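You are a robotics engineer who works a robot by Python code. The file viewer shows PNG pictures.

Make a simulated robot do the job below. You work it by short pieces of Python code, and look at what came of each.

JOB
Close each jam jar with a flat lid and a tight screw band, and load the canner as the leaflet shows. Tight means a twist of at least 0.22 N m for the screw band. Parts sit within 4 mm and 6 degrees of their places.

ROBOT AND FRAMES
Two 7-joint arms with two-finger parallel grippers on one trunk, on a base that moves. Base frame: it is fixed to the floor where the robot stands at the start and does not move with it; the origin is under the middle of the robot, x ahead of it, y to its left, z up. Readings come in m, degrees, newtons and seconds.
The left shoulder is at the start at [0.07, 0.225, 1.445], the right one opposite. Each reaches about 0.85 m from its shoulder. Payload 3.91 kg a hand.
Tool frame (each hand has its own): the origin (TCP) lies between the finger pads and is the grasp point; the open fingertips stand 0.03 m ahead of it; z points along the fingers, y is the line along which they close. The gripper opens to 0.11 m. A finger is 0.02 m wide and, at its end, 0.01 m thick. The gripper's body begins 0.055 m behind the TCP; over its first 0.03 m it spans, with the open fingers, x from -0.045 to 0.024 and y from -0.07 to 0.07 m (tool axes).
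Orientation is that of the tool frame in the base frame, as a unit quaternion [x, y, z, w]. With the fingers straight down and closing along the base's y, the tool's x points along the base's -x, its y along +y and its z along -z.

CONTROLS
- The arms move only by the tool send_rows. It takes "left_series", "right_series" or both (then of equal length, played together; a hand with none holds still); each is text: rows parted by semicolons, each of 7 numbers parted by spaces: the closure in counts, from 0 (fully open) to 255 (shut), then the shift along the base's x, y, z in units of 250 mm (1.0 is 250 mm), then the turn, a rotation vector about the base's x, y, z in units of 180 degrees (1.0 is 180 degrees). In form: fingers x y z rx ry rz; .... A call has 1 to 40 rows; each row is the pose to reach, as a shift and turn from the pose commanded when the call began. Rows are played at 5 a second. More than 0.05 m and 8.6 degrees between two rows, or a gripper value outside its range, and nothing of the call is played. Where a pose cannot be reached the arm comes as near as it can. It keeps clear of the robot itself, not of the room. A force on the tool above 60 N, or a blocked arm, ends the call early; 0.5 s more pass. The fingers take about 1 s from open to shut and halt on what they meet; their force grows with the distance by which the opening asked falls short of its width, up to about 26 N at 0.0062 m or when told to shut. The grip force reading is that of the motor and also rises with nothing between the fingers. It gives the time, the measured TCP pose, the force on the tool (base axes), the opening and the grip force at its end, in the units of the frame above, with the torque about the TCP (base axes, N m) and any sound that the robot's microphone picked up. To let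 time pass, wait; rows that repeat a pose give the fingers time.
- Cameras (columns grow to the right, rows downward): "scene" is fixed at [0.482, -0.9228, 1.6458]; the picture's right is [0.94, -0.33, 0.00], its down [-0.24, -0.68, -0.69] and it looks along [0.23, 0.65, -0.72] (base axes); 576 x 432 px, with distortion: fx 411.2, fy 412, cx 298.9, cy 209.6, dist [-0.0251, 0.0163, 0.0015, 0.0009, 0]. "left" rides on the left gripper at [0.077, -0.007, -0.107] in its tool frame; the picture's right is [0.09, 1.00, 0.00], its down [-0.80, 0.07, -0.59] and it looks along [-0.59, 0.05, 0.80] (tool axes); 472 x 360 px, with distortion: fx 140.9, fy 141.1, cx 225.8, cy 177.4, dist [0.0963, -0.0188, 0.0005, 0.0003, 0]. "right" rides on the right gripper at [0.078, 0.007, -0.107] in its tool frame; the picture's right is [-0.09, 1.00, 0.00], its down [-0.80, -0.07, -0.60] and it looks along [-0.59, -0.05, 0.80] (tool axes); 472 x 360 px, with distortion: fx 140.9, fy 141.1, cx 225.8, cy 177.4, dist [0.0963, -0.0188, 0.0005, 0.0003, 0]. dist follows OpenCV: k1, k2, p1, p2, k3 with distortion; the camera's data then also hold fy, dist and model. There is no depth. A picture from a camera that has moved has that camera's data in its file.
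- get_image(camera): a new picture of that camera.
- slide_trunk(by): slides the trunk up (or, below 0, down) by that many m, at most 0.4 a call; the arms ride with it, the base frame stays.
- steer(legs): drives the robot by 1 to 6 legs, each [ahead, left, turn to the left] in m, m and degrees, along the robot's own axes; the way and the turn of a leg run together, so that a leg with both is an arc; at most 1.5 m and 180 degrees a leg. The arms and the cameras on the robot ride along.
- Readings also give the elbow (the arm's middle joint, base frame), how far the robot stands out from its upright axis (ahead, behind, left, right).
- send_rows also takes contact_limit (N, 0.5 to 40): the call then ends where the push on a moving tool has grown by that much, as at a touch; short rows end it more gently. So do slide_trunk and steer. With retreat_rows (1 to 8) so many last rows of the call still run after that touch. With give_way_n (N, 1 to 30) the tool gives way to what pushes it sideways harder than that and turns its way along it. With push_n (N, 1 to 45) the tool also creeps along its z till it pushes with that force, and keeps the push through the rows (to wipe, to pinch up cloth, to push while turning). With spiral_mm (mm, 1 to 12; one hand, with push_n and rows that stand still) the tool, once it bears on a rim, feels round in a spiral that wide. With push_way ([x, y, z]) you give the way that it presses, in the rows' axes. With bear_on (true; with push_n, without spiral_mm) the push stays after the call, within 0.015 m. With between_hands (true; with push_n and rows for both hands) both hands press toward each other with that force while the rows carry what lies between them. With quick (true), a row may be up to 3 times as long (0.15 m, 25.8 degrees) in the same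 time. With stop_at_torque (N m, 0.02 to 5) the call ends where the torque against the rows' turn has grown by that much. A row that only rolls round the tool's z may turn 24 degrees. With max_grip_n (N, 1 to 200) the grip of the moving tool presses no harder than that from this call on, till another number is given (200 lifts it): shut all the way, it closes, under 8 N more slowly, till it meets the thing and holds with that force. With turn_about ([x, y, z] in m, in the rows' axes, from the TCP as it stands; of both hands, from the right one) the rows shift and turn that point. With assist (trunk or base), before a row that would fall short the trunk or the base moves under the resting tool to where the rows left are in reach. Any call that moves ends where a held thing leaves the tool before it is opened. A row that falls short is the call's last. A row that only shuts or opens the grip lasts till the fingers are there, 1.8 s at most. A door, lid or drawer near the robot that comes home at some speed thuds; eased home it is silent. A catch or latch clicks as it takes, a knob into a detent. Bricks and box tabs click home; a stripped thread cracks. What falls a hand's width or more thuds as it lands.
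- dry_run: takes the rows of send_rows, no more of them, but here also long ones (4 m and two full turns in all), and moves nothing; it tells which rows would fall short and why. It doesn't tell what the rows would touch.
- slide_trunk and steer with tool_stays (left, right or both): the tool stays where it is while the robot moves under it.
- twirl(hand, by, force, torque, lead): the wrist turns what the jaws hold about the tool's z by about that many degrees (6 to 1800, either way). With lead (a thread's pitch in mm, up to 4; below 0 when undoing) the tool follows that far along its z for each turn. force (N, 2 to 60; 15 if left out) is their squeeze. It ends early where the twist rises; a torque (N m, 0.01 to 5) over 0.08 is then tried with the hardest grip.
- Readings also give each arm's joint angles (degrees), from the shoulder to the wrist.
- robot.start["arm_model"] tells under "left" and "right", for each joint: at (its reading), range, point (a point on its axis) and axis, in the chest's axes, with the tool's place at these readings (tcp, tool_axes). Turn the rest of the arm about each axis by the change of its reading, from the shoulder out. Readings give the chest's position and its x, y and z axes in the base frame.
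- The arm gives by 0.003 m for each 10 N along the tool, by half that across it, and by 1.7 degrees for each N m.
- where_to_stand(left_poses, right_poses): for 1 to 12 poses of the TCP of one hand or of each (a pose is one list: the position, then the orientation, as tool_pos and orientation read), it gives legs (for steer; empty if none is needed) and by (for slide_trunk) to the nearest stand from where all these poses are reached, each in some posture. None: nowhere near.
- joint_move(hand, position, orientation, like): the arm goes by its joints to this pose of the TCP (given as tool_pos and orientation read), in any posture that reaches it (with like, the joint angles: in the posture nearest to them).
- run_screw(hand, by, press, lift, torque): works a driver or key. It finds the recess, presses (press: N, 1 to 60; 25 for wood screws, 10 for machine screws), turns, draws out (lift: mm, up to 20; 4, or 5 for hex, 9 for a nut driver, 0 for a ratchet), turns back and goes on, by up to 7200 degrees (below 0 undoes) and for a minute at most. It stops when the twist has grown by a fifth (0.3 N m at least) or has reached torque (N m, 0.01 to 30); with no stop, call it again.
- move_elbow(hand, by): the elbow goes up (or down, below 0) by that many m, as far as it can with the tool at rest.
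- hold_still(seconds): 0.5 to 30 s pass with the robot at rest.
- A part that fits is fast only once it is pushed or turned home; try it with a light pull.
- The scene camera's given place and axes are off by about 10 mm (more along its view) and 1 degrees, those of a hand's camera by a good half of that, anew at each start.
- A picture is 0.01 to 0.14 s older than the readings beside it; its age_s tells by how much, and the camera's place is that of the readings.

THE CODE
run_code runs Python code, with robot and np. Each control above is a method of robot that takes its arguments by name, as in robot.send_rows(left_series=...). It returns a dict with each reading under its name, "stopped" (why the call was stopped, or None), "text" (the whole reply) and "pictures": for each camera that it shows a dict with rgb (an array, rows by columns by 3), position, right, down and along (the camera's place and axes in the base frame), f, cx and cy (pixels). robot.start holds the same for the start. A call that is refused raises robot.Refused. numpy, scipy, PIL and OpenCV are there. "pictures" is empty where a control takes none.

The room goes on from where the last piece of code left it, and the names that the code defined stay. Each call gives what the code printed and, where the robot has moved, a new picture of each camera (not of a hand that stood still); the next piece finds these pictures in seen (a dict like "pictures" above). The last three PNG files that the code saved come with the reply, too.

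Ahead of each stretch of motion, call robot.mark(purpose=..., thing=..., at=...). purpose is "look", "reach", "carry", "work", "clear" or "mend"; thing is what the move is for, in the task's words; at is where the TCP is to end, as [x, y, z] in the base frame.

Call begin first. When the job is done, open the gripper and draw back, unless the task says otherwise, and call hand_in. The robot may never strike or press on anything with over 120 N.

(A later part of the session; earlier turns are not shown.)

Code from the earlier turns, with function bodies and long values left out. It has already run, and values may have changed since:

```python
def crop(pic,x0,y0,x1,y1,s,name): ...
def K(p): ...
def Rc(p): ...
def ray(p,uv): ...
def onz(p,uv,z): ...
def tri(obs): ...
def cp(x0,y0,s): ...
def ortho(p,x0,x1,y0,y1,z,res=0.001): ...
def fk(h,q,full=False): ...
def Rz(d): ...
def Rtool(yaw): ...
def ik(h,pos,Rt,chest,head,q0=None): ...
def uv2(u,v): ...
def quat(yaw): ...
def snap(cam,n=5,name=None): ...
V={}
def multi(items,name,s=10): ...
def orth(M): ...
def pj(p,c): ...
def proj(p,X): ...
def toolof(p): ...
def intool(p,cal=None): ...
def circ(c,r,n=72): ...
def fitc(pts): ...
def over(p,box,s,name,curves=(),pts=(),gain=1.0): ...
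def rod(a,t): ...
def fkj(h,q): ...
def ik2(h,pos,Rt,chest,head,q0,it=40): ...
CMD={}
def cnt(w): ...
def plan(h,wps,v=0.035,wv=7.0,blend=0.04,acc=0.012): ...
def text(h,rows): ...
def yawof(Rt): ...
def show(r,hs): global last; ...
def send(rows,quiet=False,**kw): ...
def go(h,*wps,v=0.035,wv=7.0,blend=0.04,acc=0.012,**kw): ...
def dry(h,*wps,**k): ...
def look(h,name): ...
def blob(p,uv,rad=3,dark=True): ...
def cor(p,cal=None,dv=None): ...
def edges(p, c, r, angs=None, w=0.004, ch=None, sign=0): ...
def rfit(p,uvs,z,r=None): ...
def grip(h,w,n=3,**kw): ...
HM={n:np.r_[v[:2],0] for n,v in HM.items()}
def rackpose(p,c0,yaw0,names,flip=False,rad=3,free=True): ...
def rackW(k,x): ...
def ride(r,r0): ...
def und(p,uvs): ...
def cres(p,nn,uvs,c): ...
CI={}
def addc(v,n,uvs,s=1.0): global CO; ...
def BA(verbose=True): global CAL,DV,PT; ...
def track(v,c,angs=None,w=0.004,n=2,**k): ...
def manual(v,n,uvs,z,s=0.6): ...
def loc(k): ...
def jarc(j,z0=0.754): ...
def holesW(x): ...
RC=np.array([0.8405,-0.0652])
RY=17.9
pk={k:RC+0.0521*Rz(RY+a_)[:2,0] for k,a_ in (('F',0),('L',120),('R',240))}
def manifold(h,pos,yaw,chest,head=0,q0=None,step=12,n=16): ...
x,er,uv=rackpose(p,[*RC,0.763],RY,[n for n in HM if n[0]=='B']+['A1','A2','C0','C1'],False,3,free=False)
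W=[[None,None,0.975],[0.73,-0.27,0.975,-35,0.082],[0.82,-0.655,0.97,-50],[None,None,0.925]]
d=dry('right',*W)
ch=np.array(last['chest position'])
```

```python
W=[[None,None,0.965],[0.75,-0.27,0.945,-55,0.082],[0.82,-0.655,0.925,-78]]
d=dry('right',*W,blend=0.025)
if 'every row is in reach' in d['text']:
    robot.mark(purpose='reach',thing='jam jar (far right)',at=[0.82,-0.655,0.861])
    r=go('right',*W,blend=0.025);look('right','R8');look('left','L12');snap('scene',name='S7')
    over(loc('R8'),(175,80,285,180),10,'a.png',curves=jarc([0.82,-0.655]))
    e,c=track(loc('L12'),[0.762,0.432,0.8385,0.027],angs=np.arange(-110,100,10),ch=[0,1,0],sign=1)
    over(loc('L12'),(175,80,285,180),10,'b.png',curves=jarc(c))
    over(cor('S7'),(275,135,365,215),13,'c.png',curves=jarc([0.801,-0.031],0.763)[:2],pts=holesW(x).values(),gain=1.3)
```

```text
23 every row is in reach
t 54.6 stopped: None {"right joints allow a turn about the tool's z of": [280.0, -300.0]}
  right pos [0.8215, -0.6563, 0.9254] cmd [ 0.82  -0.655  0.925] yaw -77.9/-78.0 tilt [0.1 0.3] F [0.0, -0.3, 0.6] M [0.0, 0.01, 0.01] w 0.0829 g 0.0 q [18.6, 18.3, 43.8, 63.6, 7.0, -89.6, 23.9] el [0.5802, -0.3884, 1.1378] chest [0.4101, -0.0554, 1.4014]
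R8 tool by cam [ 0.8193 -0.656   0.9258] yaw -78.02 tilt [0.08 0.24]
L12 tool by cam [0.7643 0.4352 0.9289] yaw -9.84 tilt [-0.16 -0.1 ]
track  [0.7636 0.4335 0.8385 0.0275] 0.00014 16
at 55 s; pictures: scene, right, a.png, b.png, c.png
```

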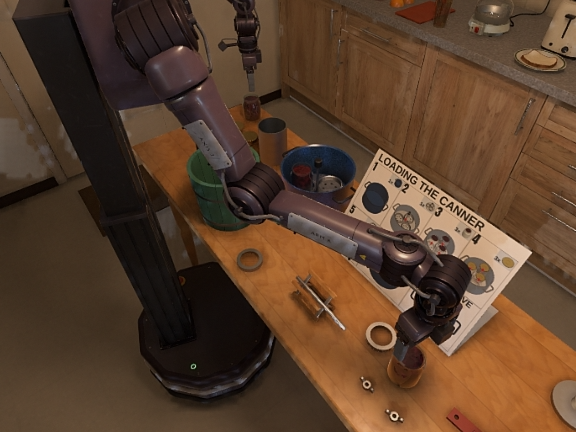

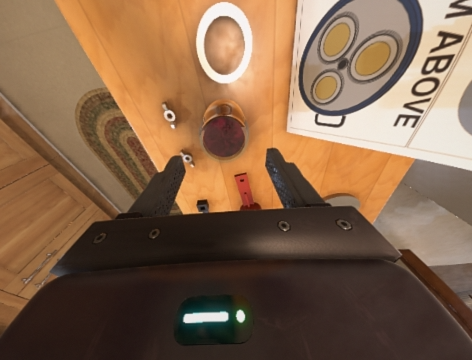

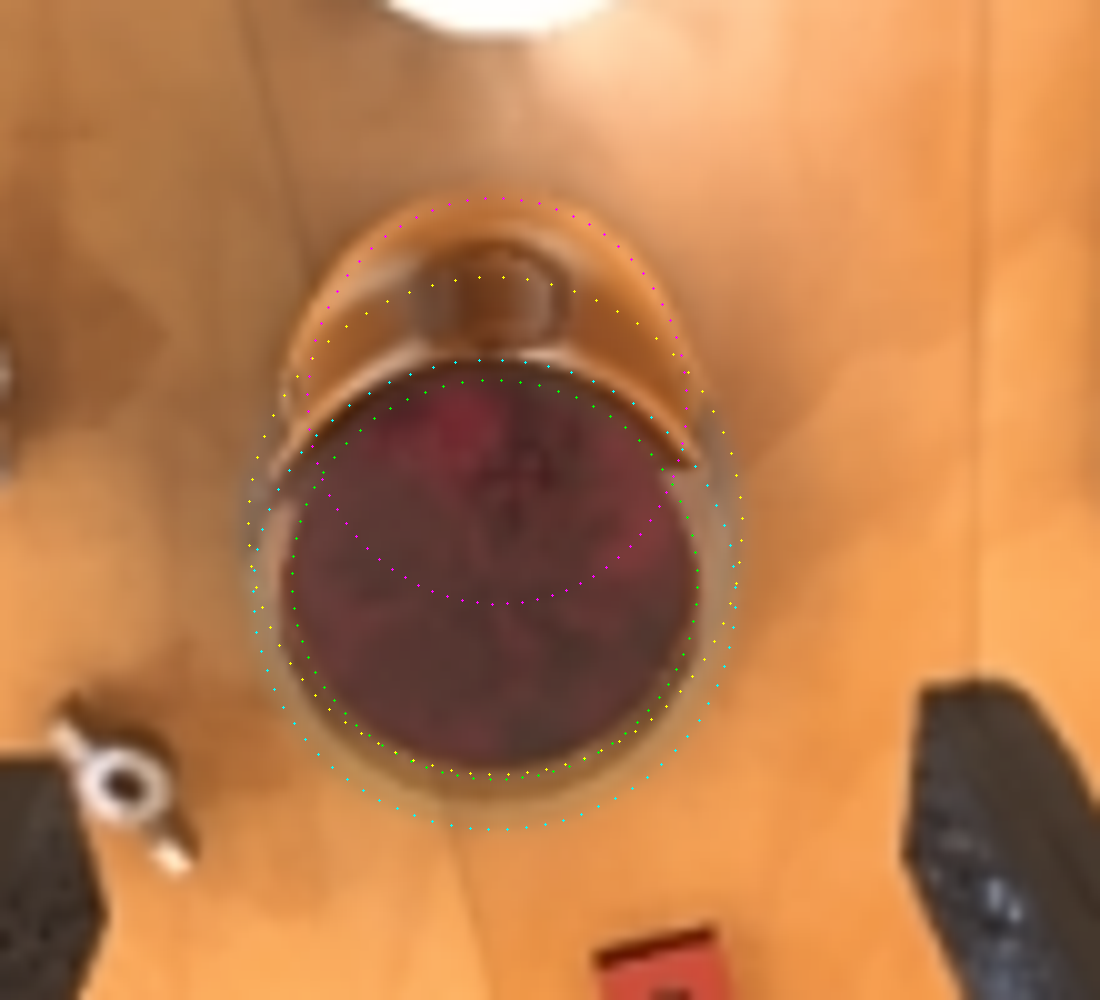

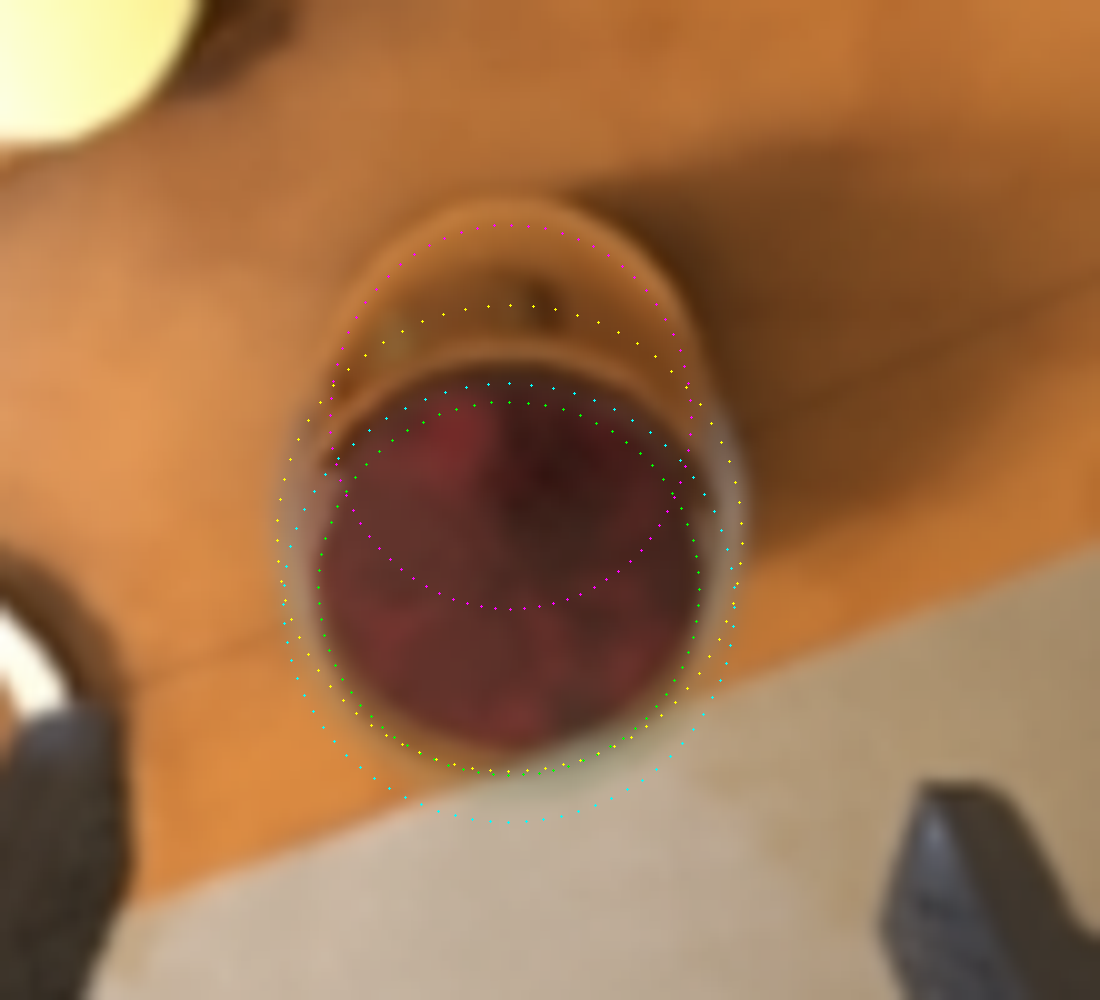

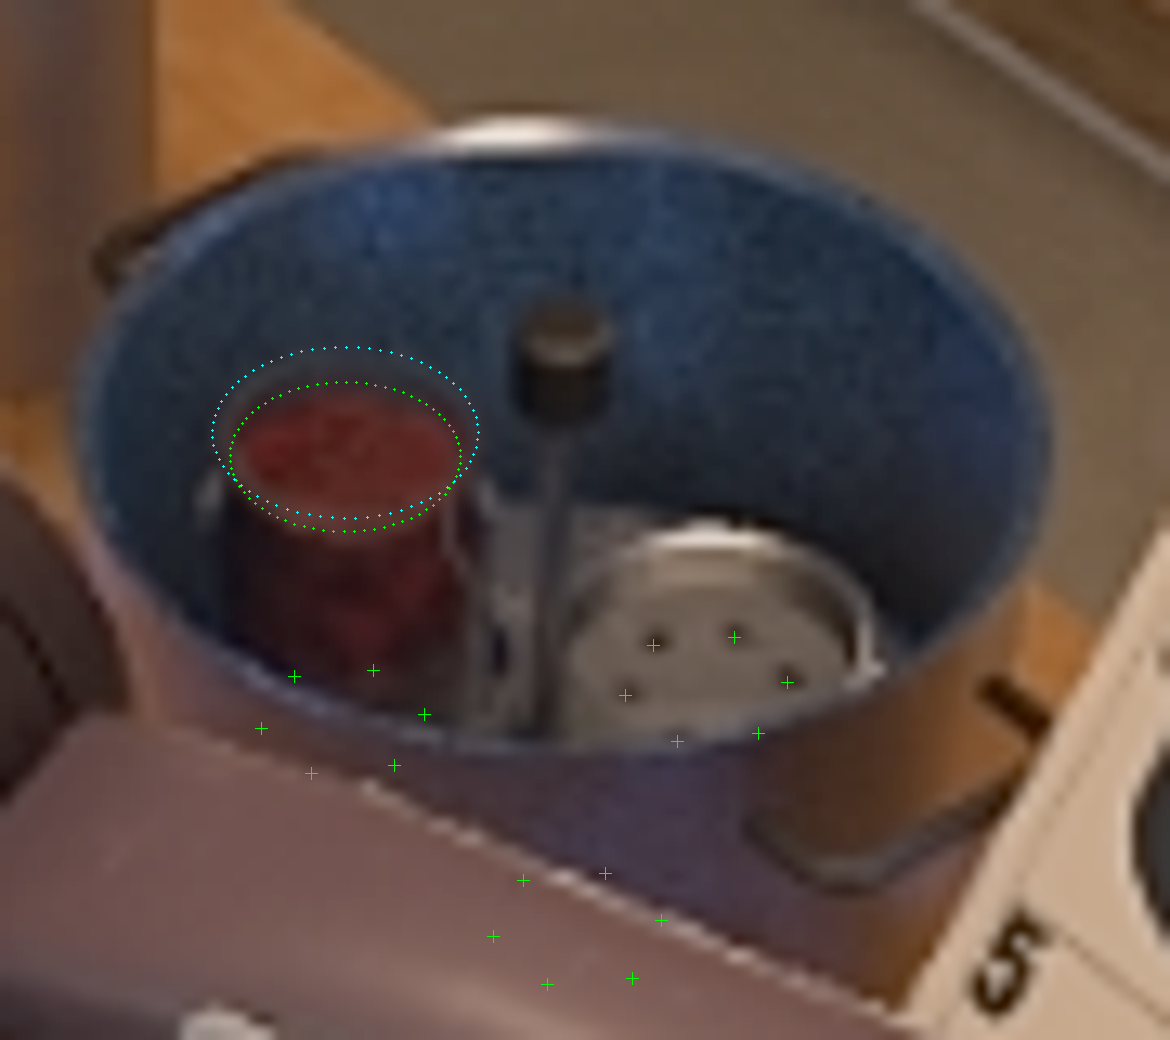

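```python
def findjar(k,c0,zt=0.846):
    p=loc(k);y=V[k]['cmd']['yaw']
    e,c=track(p,[c0[0],c0[1],zt,0.0275],angs=y+np.arange(-80,81,8),ch=[0,1,0],sign=1,w=0.002);c1=rfit(p,e,zt,0.0275)[0]
    e2=edges(p,[c1[0],c1[1],zt-0.092],0.0345,y+180+np.arange(-40,41,8),0.003,ch=[1,0,0],sign=-1);c2=rfit(p,e2,zt-0.092,0.0345)[0];print(c1,c2);return c1
c3=findjar('L12',[0.7602,0.434]);c2=findjar('R8',[0.8195,-0.655])
over(loc('L12'),(175,80,285,180),10,'a.png',curves=jarc(c3))
assert np.linalg.norm(c3[:2]-[0.760,0.434])<0.002
robot.mark(purpose='reach',thing='jam jar (far left)',at=[c3[0],c3[1],0.861])
r=go('left',[c3[0],c3[1],0.90],[None,None,0.861,None,0.079],v=0.02,acc=0.008,blend=0.015)
r=grip('left',0.0,2)
look('left','L13');over(loc('L13'),(150,70,300,215),8,'b.png',curves=jarc(c3))
WL=[[None,None,1.02],[0.89,0.15,1.02],[0.8895,-0.0492,1.018],[None,None,0.897]]
dry('left',*WL,v=0.03,acc=0.003,blend=0.035);
```

```text
track  [0.7608 0.4337 0.846  0.0265] 0.0001 17
[0.7595 0.4339 0.846 ] [0.7603 0.4343 0.754 ]
track  [ 0.8194 -0.6546  0.846   0.0272] 8e-05 21
[ 0.8193 -0.6543  0.846 ] [ 0.819  -0.6541  0.754 ]
t 56.3 stopped: None {"left joints allow a turn about the tool's z of": [270.0, -80.0]}
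  left pos [0.7581, 0.432, 0.862] cmd [0.7595 0.4339 0.861 ] yaw -9.8/-10.0 tilt [-0.4 -0.1] F [0.0, -0.5, 0.3] M [0.03, 0.01, 0.02] w 0.0788 g 0.0 q [71.3, 71.1, -124.5, 81.5, -37.6, 1.0, 93.2] el [0.5811, 0.4453, 1.3549] chest [0.4103, -0.0555, 1.4014]
t 57.4 stopped: None {'left_mean force': [-0.02, 0.12, 1.23], 'right_mean force': [-0.04, -0.29, 0.09], "left joints allow a turn about the tool's z of": [270.0, -80.0]}
  left pos [0.7573, 0.4332, 0.8633] cmd [0.7595 0.4339 0.861 ] yaw -9.8/-10.0 tilt [-0.1 -0.3] F [0.9, 0.3, 2.6] M [0.01, -0.02, 0.02] w 0.0616 g 25.4 q [71.3, 71.4, -124.4, 81.7, -37.5, 1.0, 93.0] el [0.5791, 0.4462, 1.3543] chest [0.4101, -0.0555, 1.4014]
L13 tool by cam [0.7573 0.4324 0.8618] yaw -9.88 tilt [-0.08 -0.23]
35 every row is in reach
at 57 s; pictures: scene, left, a.png, b.png
```

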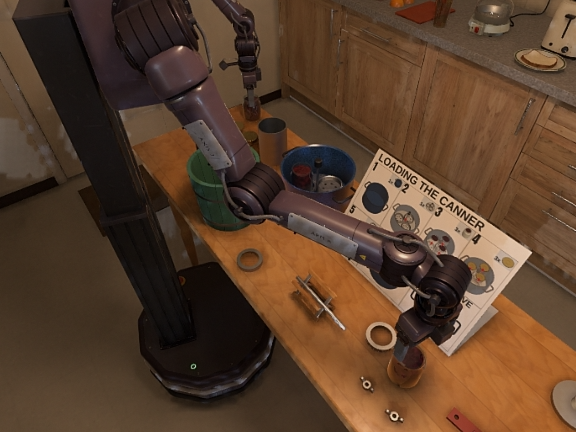

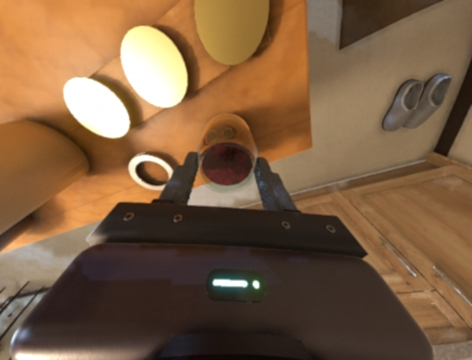

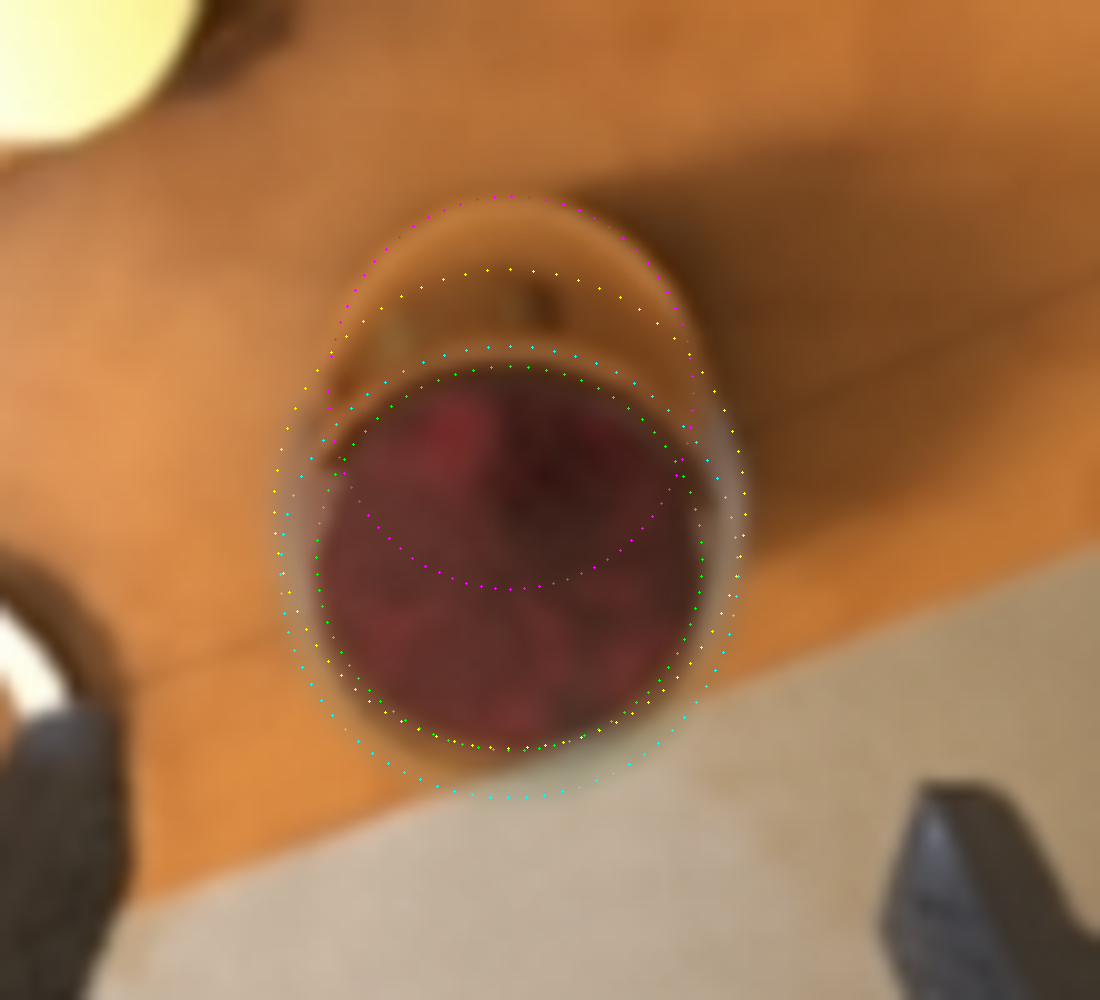

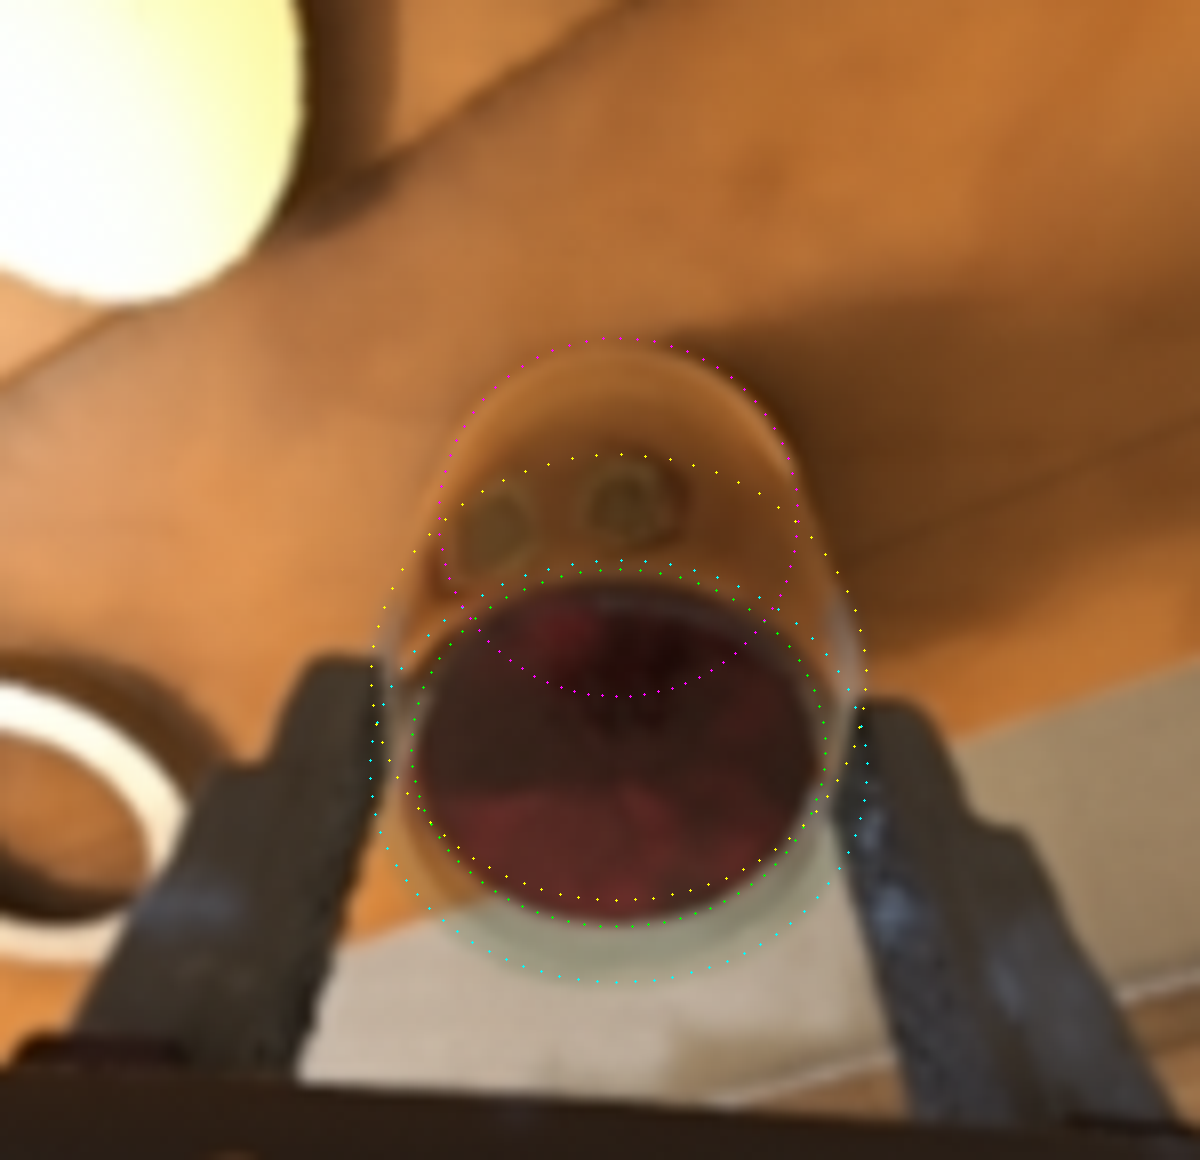

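```python
robot.mark(purpose='carry',thing='jam jar (far left)',at=[0.890,-0.049,0.87])
r=go('left',[None,None,1.02],[0.89,0.15,1.02],[0.8905,-0.0485,1.018],[None,None,0.897],v=0.028,acc=0.003,blend=0.035)
look('left','L14');p=loc('L14');c=CMD['left']['p']
over(p,(110,30,340,215),5.5,'a.png',curves=jarc(c,c[2]-0.107)+[circ([*pk['F'],0.777],0.04)],pts=holesW(np.r_[RC,0.763,0,0,RY]).values())
print(rackpose(p,[*RC,0.763],RY,[n for n in HM if n[0]=='A'],False,4,free=False)[:2])
```

```text
t 65.8 stopped: None {"left joints allow a turn about the tool's z of": [340.0, -160.0]}
  left pos [0.8886, -0.0494, 0.8963] cmd [ 0.8905 -0.0485  0.897 ] yaw -9.8/-10.0 tilt [-0.3 -0.3] F [-0.4, -1.1, -3.7] M [0.01, 0.01, -0.03] w 0.0613 g 25.3 q [71.8, 4.3, -111.5, 62.0, -61.2, -5.6, 140.1] el [0.7617, 0.1744, 1.3] chest [0.4131, -0.0582, 1.4024]
L14 tool by cam [ 0.8896 -0.0474  0.8966] yaw -9.93 tilt [-0.23 -0.27]
(array([ 0.8405, -0.0656,  0.763 , -0.    ,  0.    , 18.189 ]), np.float64(0.10673901273406546))
at 66 s; pictures: scene, left, a.png
```

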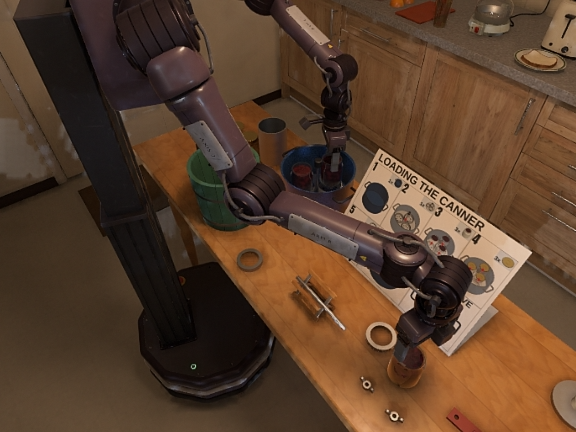

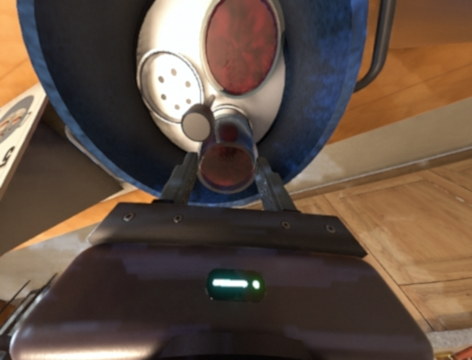

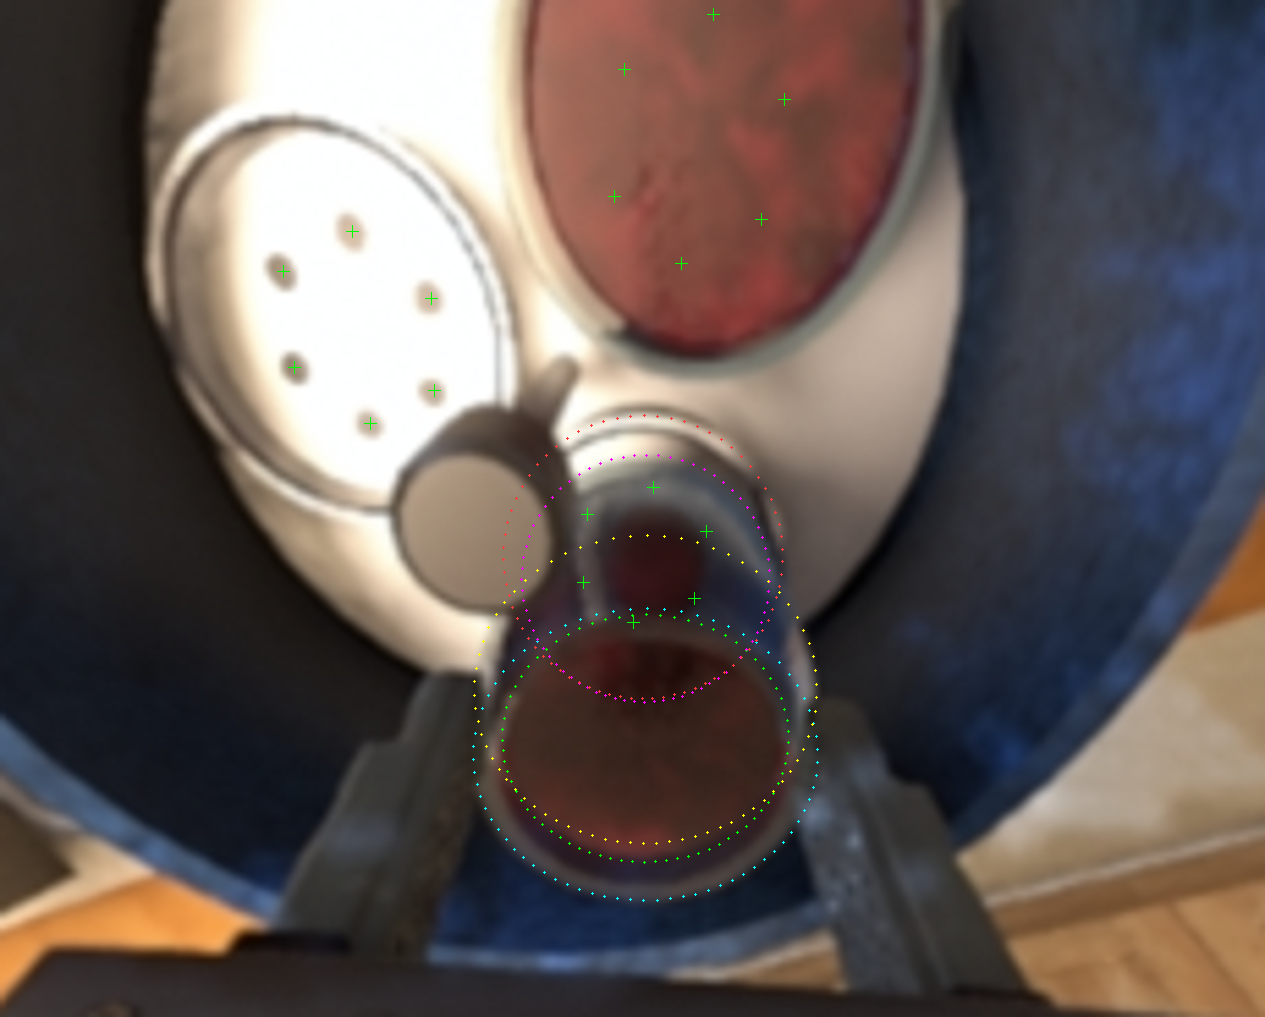

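```python
r=go('left',[None,None,0.864],v=0.004,acc=0.003,contact_limit=5)
if r['left_tool_pos'][2]<0.8735:
    robot.mark(purpose='clear',thing='jam jar (far left)',at=[0.8905,-0.0485,0.97])
    grip('left',0.075,1);look('left','L15')
    l=CI['lid1'];W=[[None,None,0.975],[0.80,0.13,0.975,-40,0.078],[l[0]+0.001,l[1]+0.001,0.97,-68],[None,None,0.865]]
    d=dry('left',*W,blend=0.03)
    if 'every row is in reach' in d['text']:
        robot.mark(purpose='reach',thing='flat lid (first)',at=[l[0],l[1],0.804])
        r=go('left',*W,blend=0.03);look('left','L16')
        over(loc('L16'),(130,0,320,200),6,'a.png',curves=[circ(CI[n][:3],0.0315) for n in ('lid1','lid2')])
```

```text
t 68.3 stopped: stopped in row 10 (left hand): the force on the tool changed by as much as was asked; the commanded pose now lies on the row's line, as far along as the tool got {"left joints allow a turn about the tool's z of": [330.0, -150.0], 'stopped in row 10 (left hand)': "the force on the tool changed by as much as was asked; the commanded pose now lies on the row's line, as far along as the tool got"}
  left pos [0.8897, -0.049, 0.8702] cmd [ 0.8905 -0.0485  0.8702] yaw -9.8/-10.0 tilt [-0.3 -0.3] F [-0.6, 0.6, -2.8] M [0.01, 0.01, 0.02] w 0.0613 g 25.3 q [68.5, 2.1, -112.6, 56.2, -58.8, -5.5, 137.3] el [0.7542, 0.1609, 1.2856] chest [0.4131, -0.0583, 1.4023]
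t 69.1 stopped: None {'left_mean force': [0.13, 0.14, -0.96], 'right_mean force': [0.01, 0.28, -0.24], "left joints allow a turn about the tool's z of": [330.0, -150.0]}
  left pos [0.8898, -0.0495, 0.8703] cmd [ 0.8905 -0.0485  0.8702] yaw -9.8/-10.0 tilt [-0.2 -0.2] F [-1.1, 0.3, 0.3] M [0.01, -0.03, 0.02] w 0.0753 g 0.0 q [68.5, 1.9, -112.6, 55.9, -58.9, -5.3, 137.2] el [0.7554, 0.1609, 1.2843] chest [0.4126, -0.0584, 1.4024]
L15 tool by cam [ 0.8896 -0.0486  0.8705] yaw -9.83 tilt [-0.2 -0.2]
19 every row is in reach
t 73.4 stopped: None {"left joints allow a turn about the tool's z of": [230.0, -120.0]}
  left pos [0.7086, 0.2886, 0.8679] cmd [0.7102 0.2876 0.865 ] yaw -67.6/-68.0 tilt [-0.2 -0. ] F [-0.4, -0.9, -0.3] M [-0.01, 0.01, -0.01] w 0.0784 g 0.1 q [67.3, 69.5, -121.9, 104.5, -38.8, -19.2, 50.7] el [0.5863, 0.4444, 1.3473] chest [0.412, -0.0555, 1.4014]
L16 tool by cam [0.7096 0.2904 0.8679] yaw -67.69 tilt [-0.16 -0.11]
at 73 s; pictures: scene, left, a.png
```

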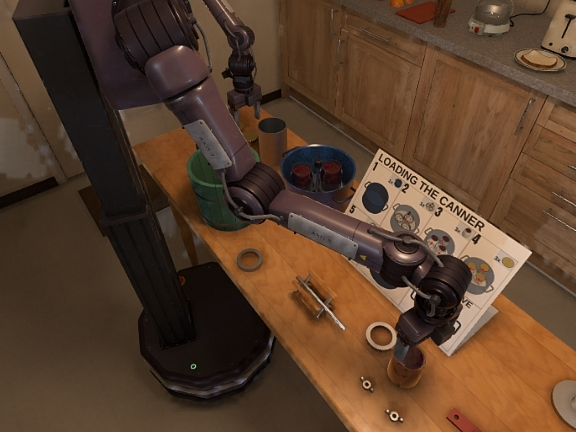

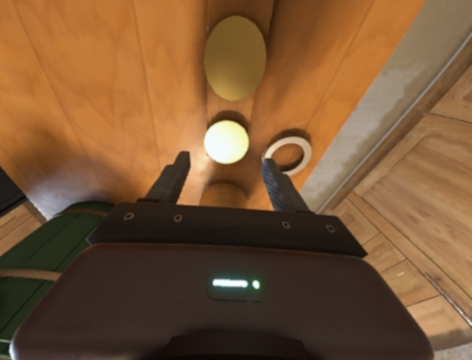

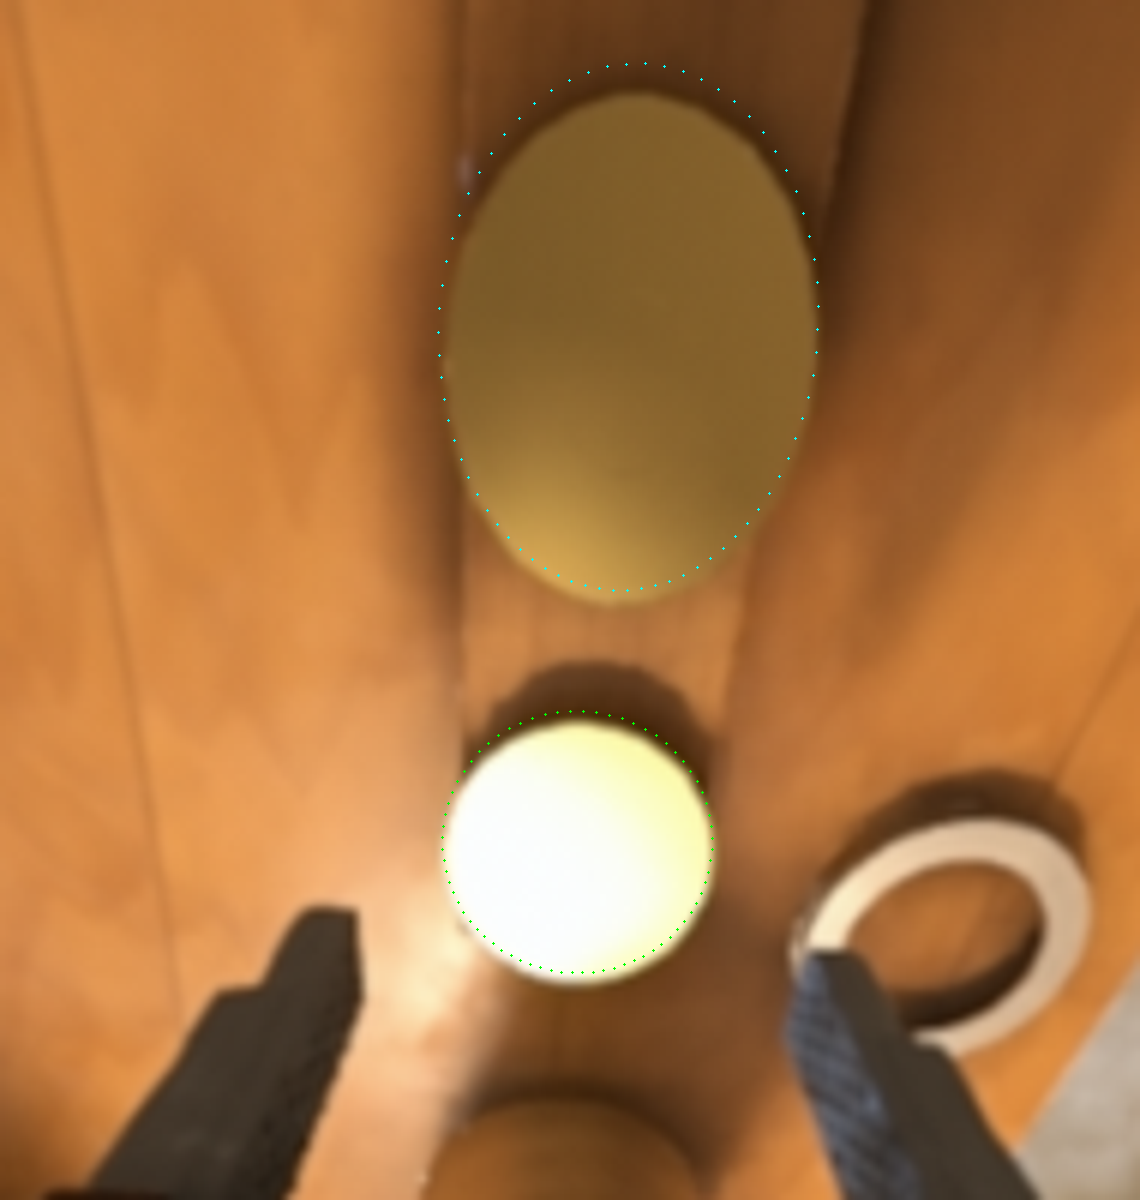

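```python
robot.mark(purpose='reach',thing='jam jar (far right)',at=[c2[0],c2[1],0.8615])
r=go('right',[c2[0],c2[1],0.90],[None,None,0.8615,None,0.079],v=0.02,acc=0.008,blend=0.015)
r=grip('right',0.0,2)
look('right','R9');over(loc('R9'),(150,70,300,215),8,'b.png',curves=jarc(c2))
WR=[[None,None,0.90],[0.77,-0.45,0.97,-95],[0.745,-0.27,1.005,-95],[0.829,-0.1165,1.005,-90],[None,None,0.897]]
dry('right',*WR,v=0.028,acc=0.003,blend=0.03);
```

```text
t 75.5 stopped: None {"right joints allow a turn about the tool's z of": [270.0, -360.0]}
  right pos [0.8196, -0.6555, 0.8607] cmd [ 0.8193 -0.6543  0.8615] yaw -77.9/-78.0 tilt [-0.   0.3] F [0.7, 0.1, -0.2] M [-0.02, -0.01, -0.02] w 0.0799 g 0.0 q [20.8, 19.4, 44.5, 50.0, 6.3, -78.1, 23.9] el [0.5877, -0.3933, 1.1483] chest [0.4118, -0.0554, 1.4014]
t 76.9 stopped: None {'left_mean force': [0.01, -0.14, -0.19], 'right_mean force': [-0.21, 0.16, 1.93], "right joints allow a turn about the tool's z of": [270.0, -360.0]}
  right pos [0.8195, -0.6554, 0.8624] cmd [ 0.8193 -0.6543  0.8615] yaw -78.0/-78.0 tilt [-0.   0.3] F [-0.5, 0.9, 2.6] M [0.07, -0.09, 0.03] w 0.0619 g 26.1 q [20.9, 19.5, 44.4, 49.9, 6.3, -78.2, 23.9] el [0.5873, -0.3962, 1.1477] chest [0.4103, -0.0555, 1.4021]
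R9 tool by cam [ 0.8185 -0.6557  0.8617] yaw -77.98 tilt [-0.15  0.39]
35 every row is in reach
at 77 s; pictures: scene, right, b.png
```

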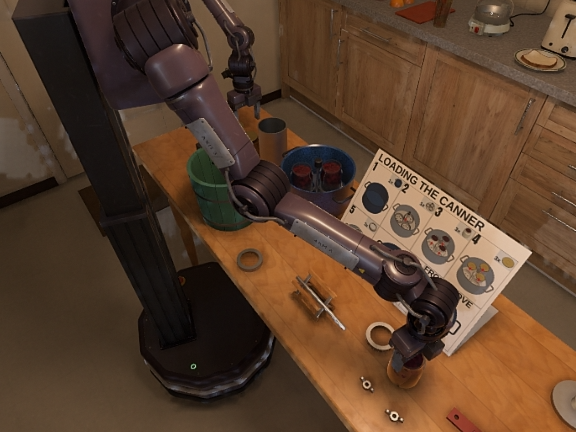

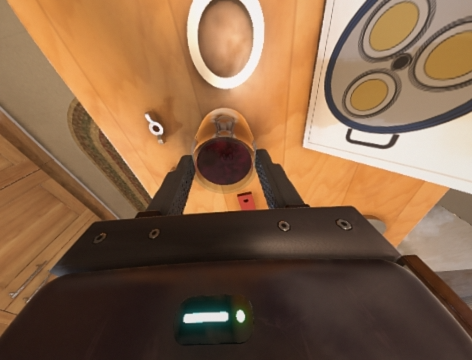

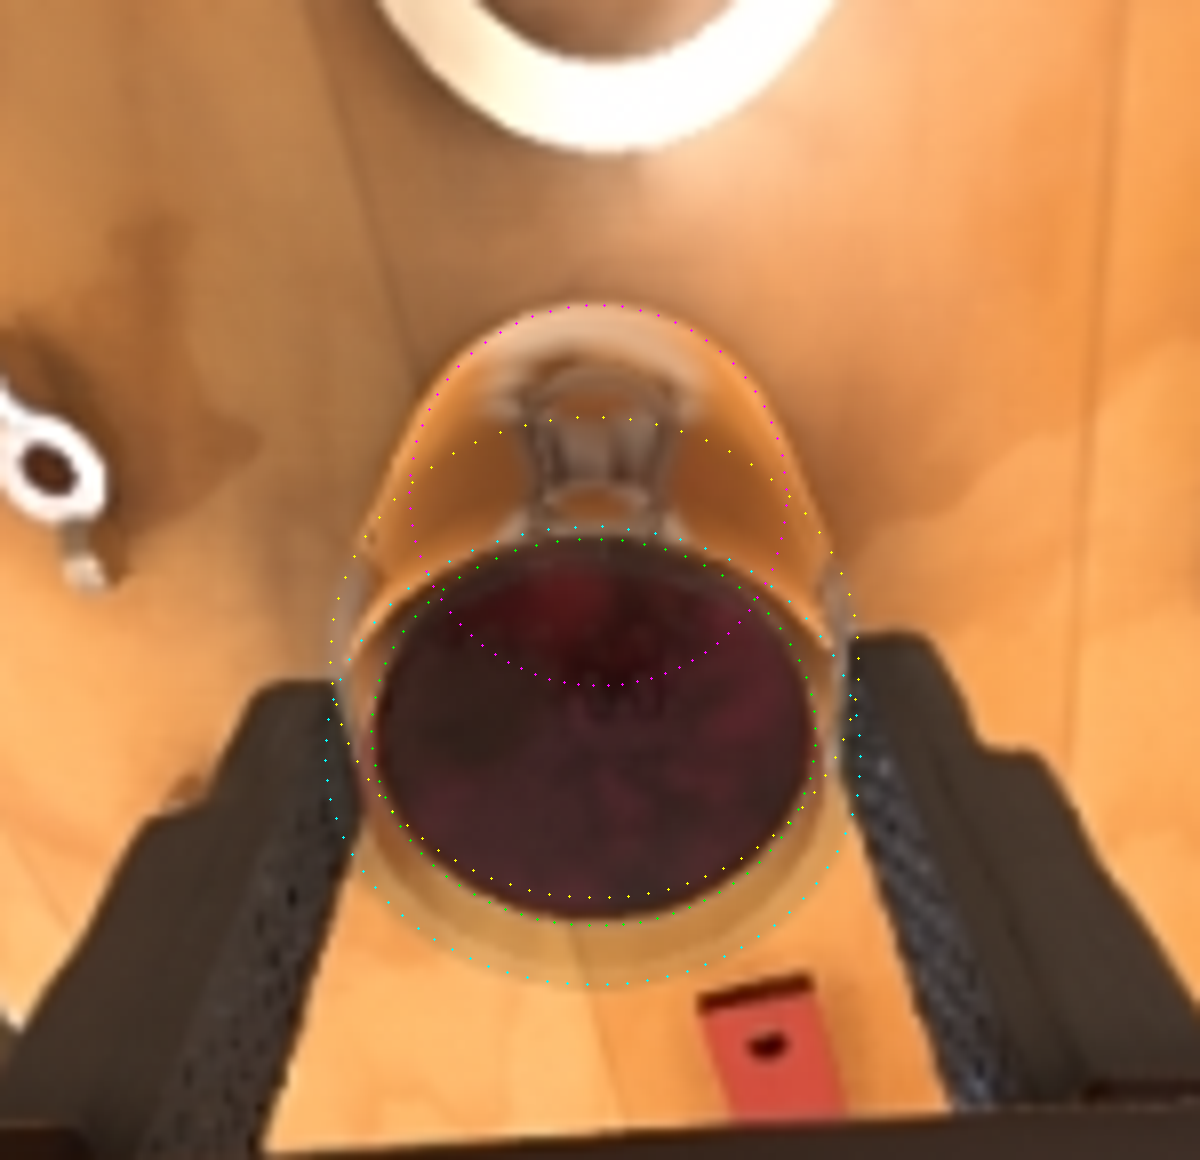

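```python
robot.mark(purpose='carry',thing='jam jar (far right)',at=[0.829,-0.1165,0.87])
r=go('right',*WR,v=0.028,acc=0.003,blend=0.03)
look('right','R10');p=loc('R10');c=CMD['right']['p']
over(p,(110,0,340,215),5.5,'a.png',curves=jarc(c,c[2]-0.1075)+[circ([*pk['R'],0.777],0.04),circ([*RC,0.902],0.01,20)],pts=[[*RC,0.763]])
```

```text
t 84.9 stopped: None {"right joints allow a turn about the tool's z of": [120.0, -360.0]}
  right pos [0.8292, -0.1186, 0.898] cmd [ 0.829  -0.1165  0.897 ] yaw -90.1/-90.0 tilt [ 0.2 -0.1] F [1.2, 0.5, -4.3] M [0.01, 0.03, -0.01] w 0.0619 g 26.2 q [1.7, -0.5, -29.7, 89.4, 23.2, -90.7, 96.2] el [0.5018, -0.2704, 1.1009] chest [0.4101, -0.0528, 1.4019]
R10 tool by cam [ 0.8297 -0.1177  0.8971] yaw -90.10 tilt [ 0.22 -0.01]
at 85 s; pictures: scene, right, a.png
```

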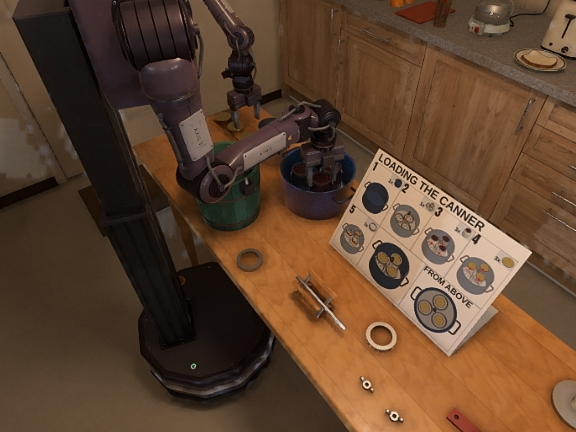

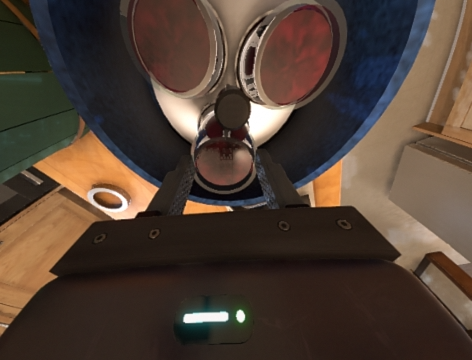

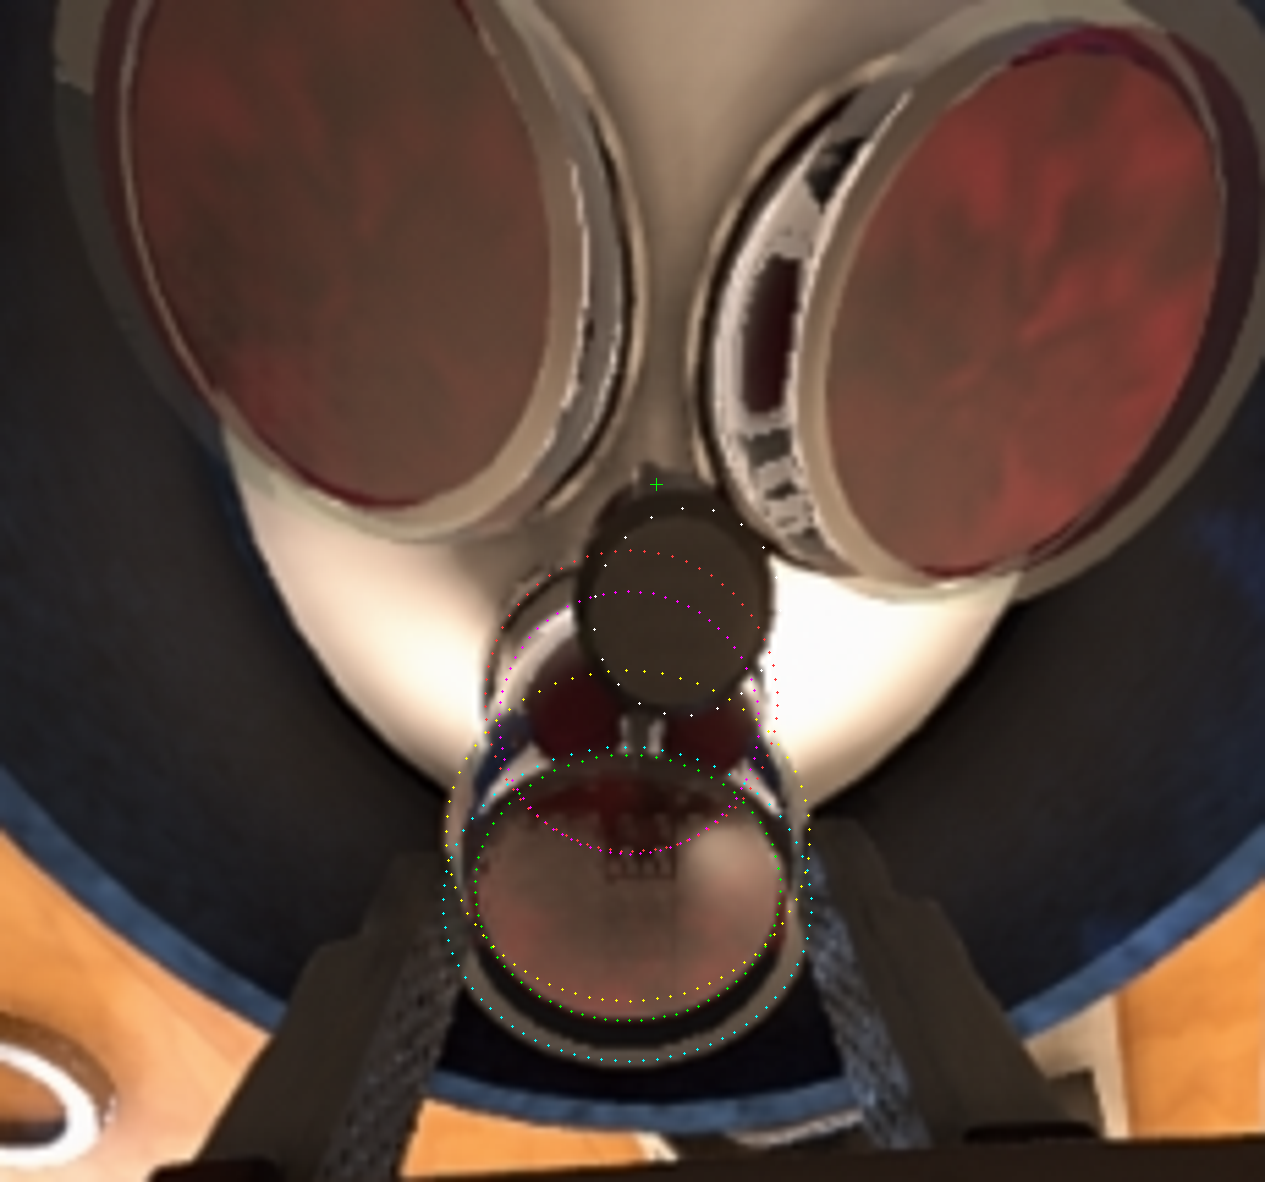

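```python
r=go('right',[0.8288,None,0.864],v=0.004,acc=0.003,contact_limit=5)
CMD['right']['p'][0]=0.8288
if r['right_tool_pos'][2]<0.874:
    robot.mark(purpose='clear',thing='jam jar (far right)',at=[0.8288,-0.1165,0.96])
    grip('right',0.075,1);look('right','R11')
print('R strokes');dry('right',[None,None,None,-55],[None,None,None,-150],[None,None,None,-55],wv=8.5,blend=0.001,acc=0.035)
print('R strokes2');dry('right',[None,None,None,125],[None,None,None,30],wv=8.5,blend=0.001,acc=0.035)
print('F');dry('right',[None,None,0.95,-60],[*pk['F'],0.95,-10],[None,None,0.87],[None,None,None,65],[None,None,None,-30],wv=8.5,blend=0.001,acc=0.035)
print('L');dry('right',[None,None,0.95,-60],[*pk['L'],0.95,-10],[None,None,0.87],[None,None,None,-90],[None,None,None,5],wv=8.5,blend=0.001,acc=0.035)
for y in (-90,-60,-30):
    print('band1',y);dry('right',[None,None,0.95],[0.68,-0.27,0.93,y],[0.5757,-0.2486,0.86],[None,None,0.786])
    print('band2',y);dry('right',[None,None,0.95],[0.75,-0.28,0.94,-80],[0.8095,-0.566,0.86,y],[None,None,0.786])
```

```text
t 87.5 stopped: stopped in row 10 (right hand): the force on the tool changed by as much as was asked; the commanded pose now lies on the row's line, as far along as the tool got {"right joints allow a turn about the tool's z of": [60.0, -360.0], 'stopped in row 10 (right hand)': "the force on the tool changed by as much as was asked; the commanded pose now lies on the row's line, as far along as the tool got"}
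  right pos [0.8301, -0.1182, 0.8702] cmd [ 0.8301 -0.1165  0.8702] yaw -90.0/-90.0 tilt [-0.1  0.2] F [1.0, 0.5, -4.6] M [0.03, 0.02, 0.0] w 0.0619 g 25.4 q [1.3, -2.6, -27.6, 84.2, 22.4, -85.9, 95.0] el [0.5016, -0.26, 1.1048] chest [0.4101, -0.0526, 1.4018]
t 88.2 stopped: None {'left_mean force': [-0.03, 0.12, 0.13], 'right_mean force': [-0.24, 0.07, -1.24], "right joints allow a turn about the tool's z of": [60.0, -360.0]}
  right pos [0.8287, -0.1181, 0.8691] cmd [ 0.8288 -0.1165  0.8702] yaw -90.0/-90.0 tilt [-0.1  0.1] F [0.3, 0.4, -0.5] M [-0.04, -0.02, -0.05] w 0.0747 g 0.0 q [1.4, -2.7, -27.5, 83.9, 22.4, -85.9, 94.9] el [0.5034, -0.2573, 1.1033] chest [0.4096, -0.0525, 1.4019]
R11 tool by cam [ 0.8291 -0.118   0.869 ] yaw -90.03 tilt [-0.11  0.08]
R strokes
27 every row is in reach
R strokes2
37 every row is in reach
F
33 right hand would fall short: row 10, 11 (row 10: the arm would meet the robot's body; short by 0.017 m and 7.0 degrees; another posture of the arm reaches the last pose; with assist the robot looks for a place from which the rows are in reach)
L
33 every row is in reach
band1 -90
16 every row is in reach
band2 -90
20 every row is in reach
band1 -60
16 every row is in reach
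band2 -60
20 every row is in reach
band1 -30
18 every row is in reach
band2 -30
20 every row is in reach
at 88 s; pictures: scene, right
```

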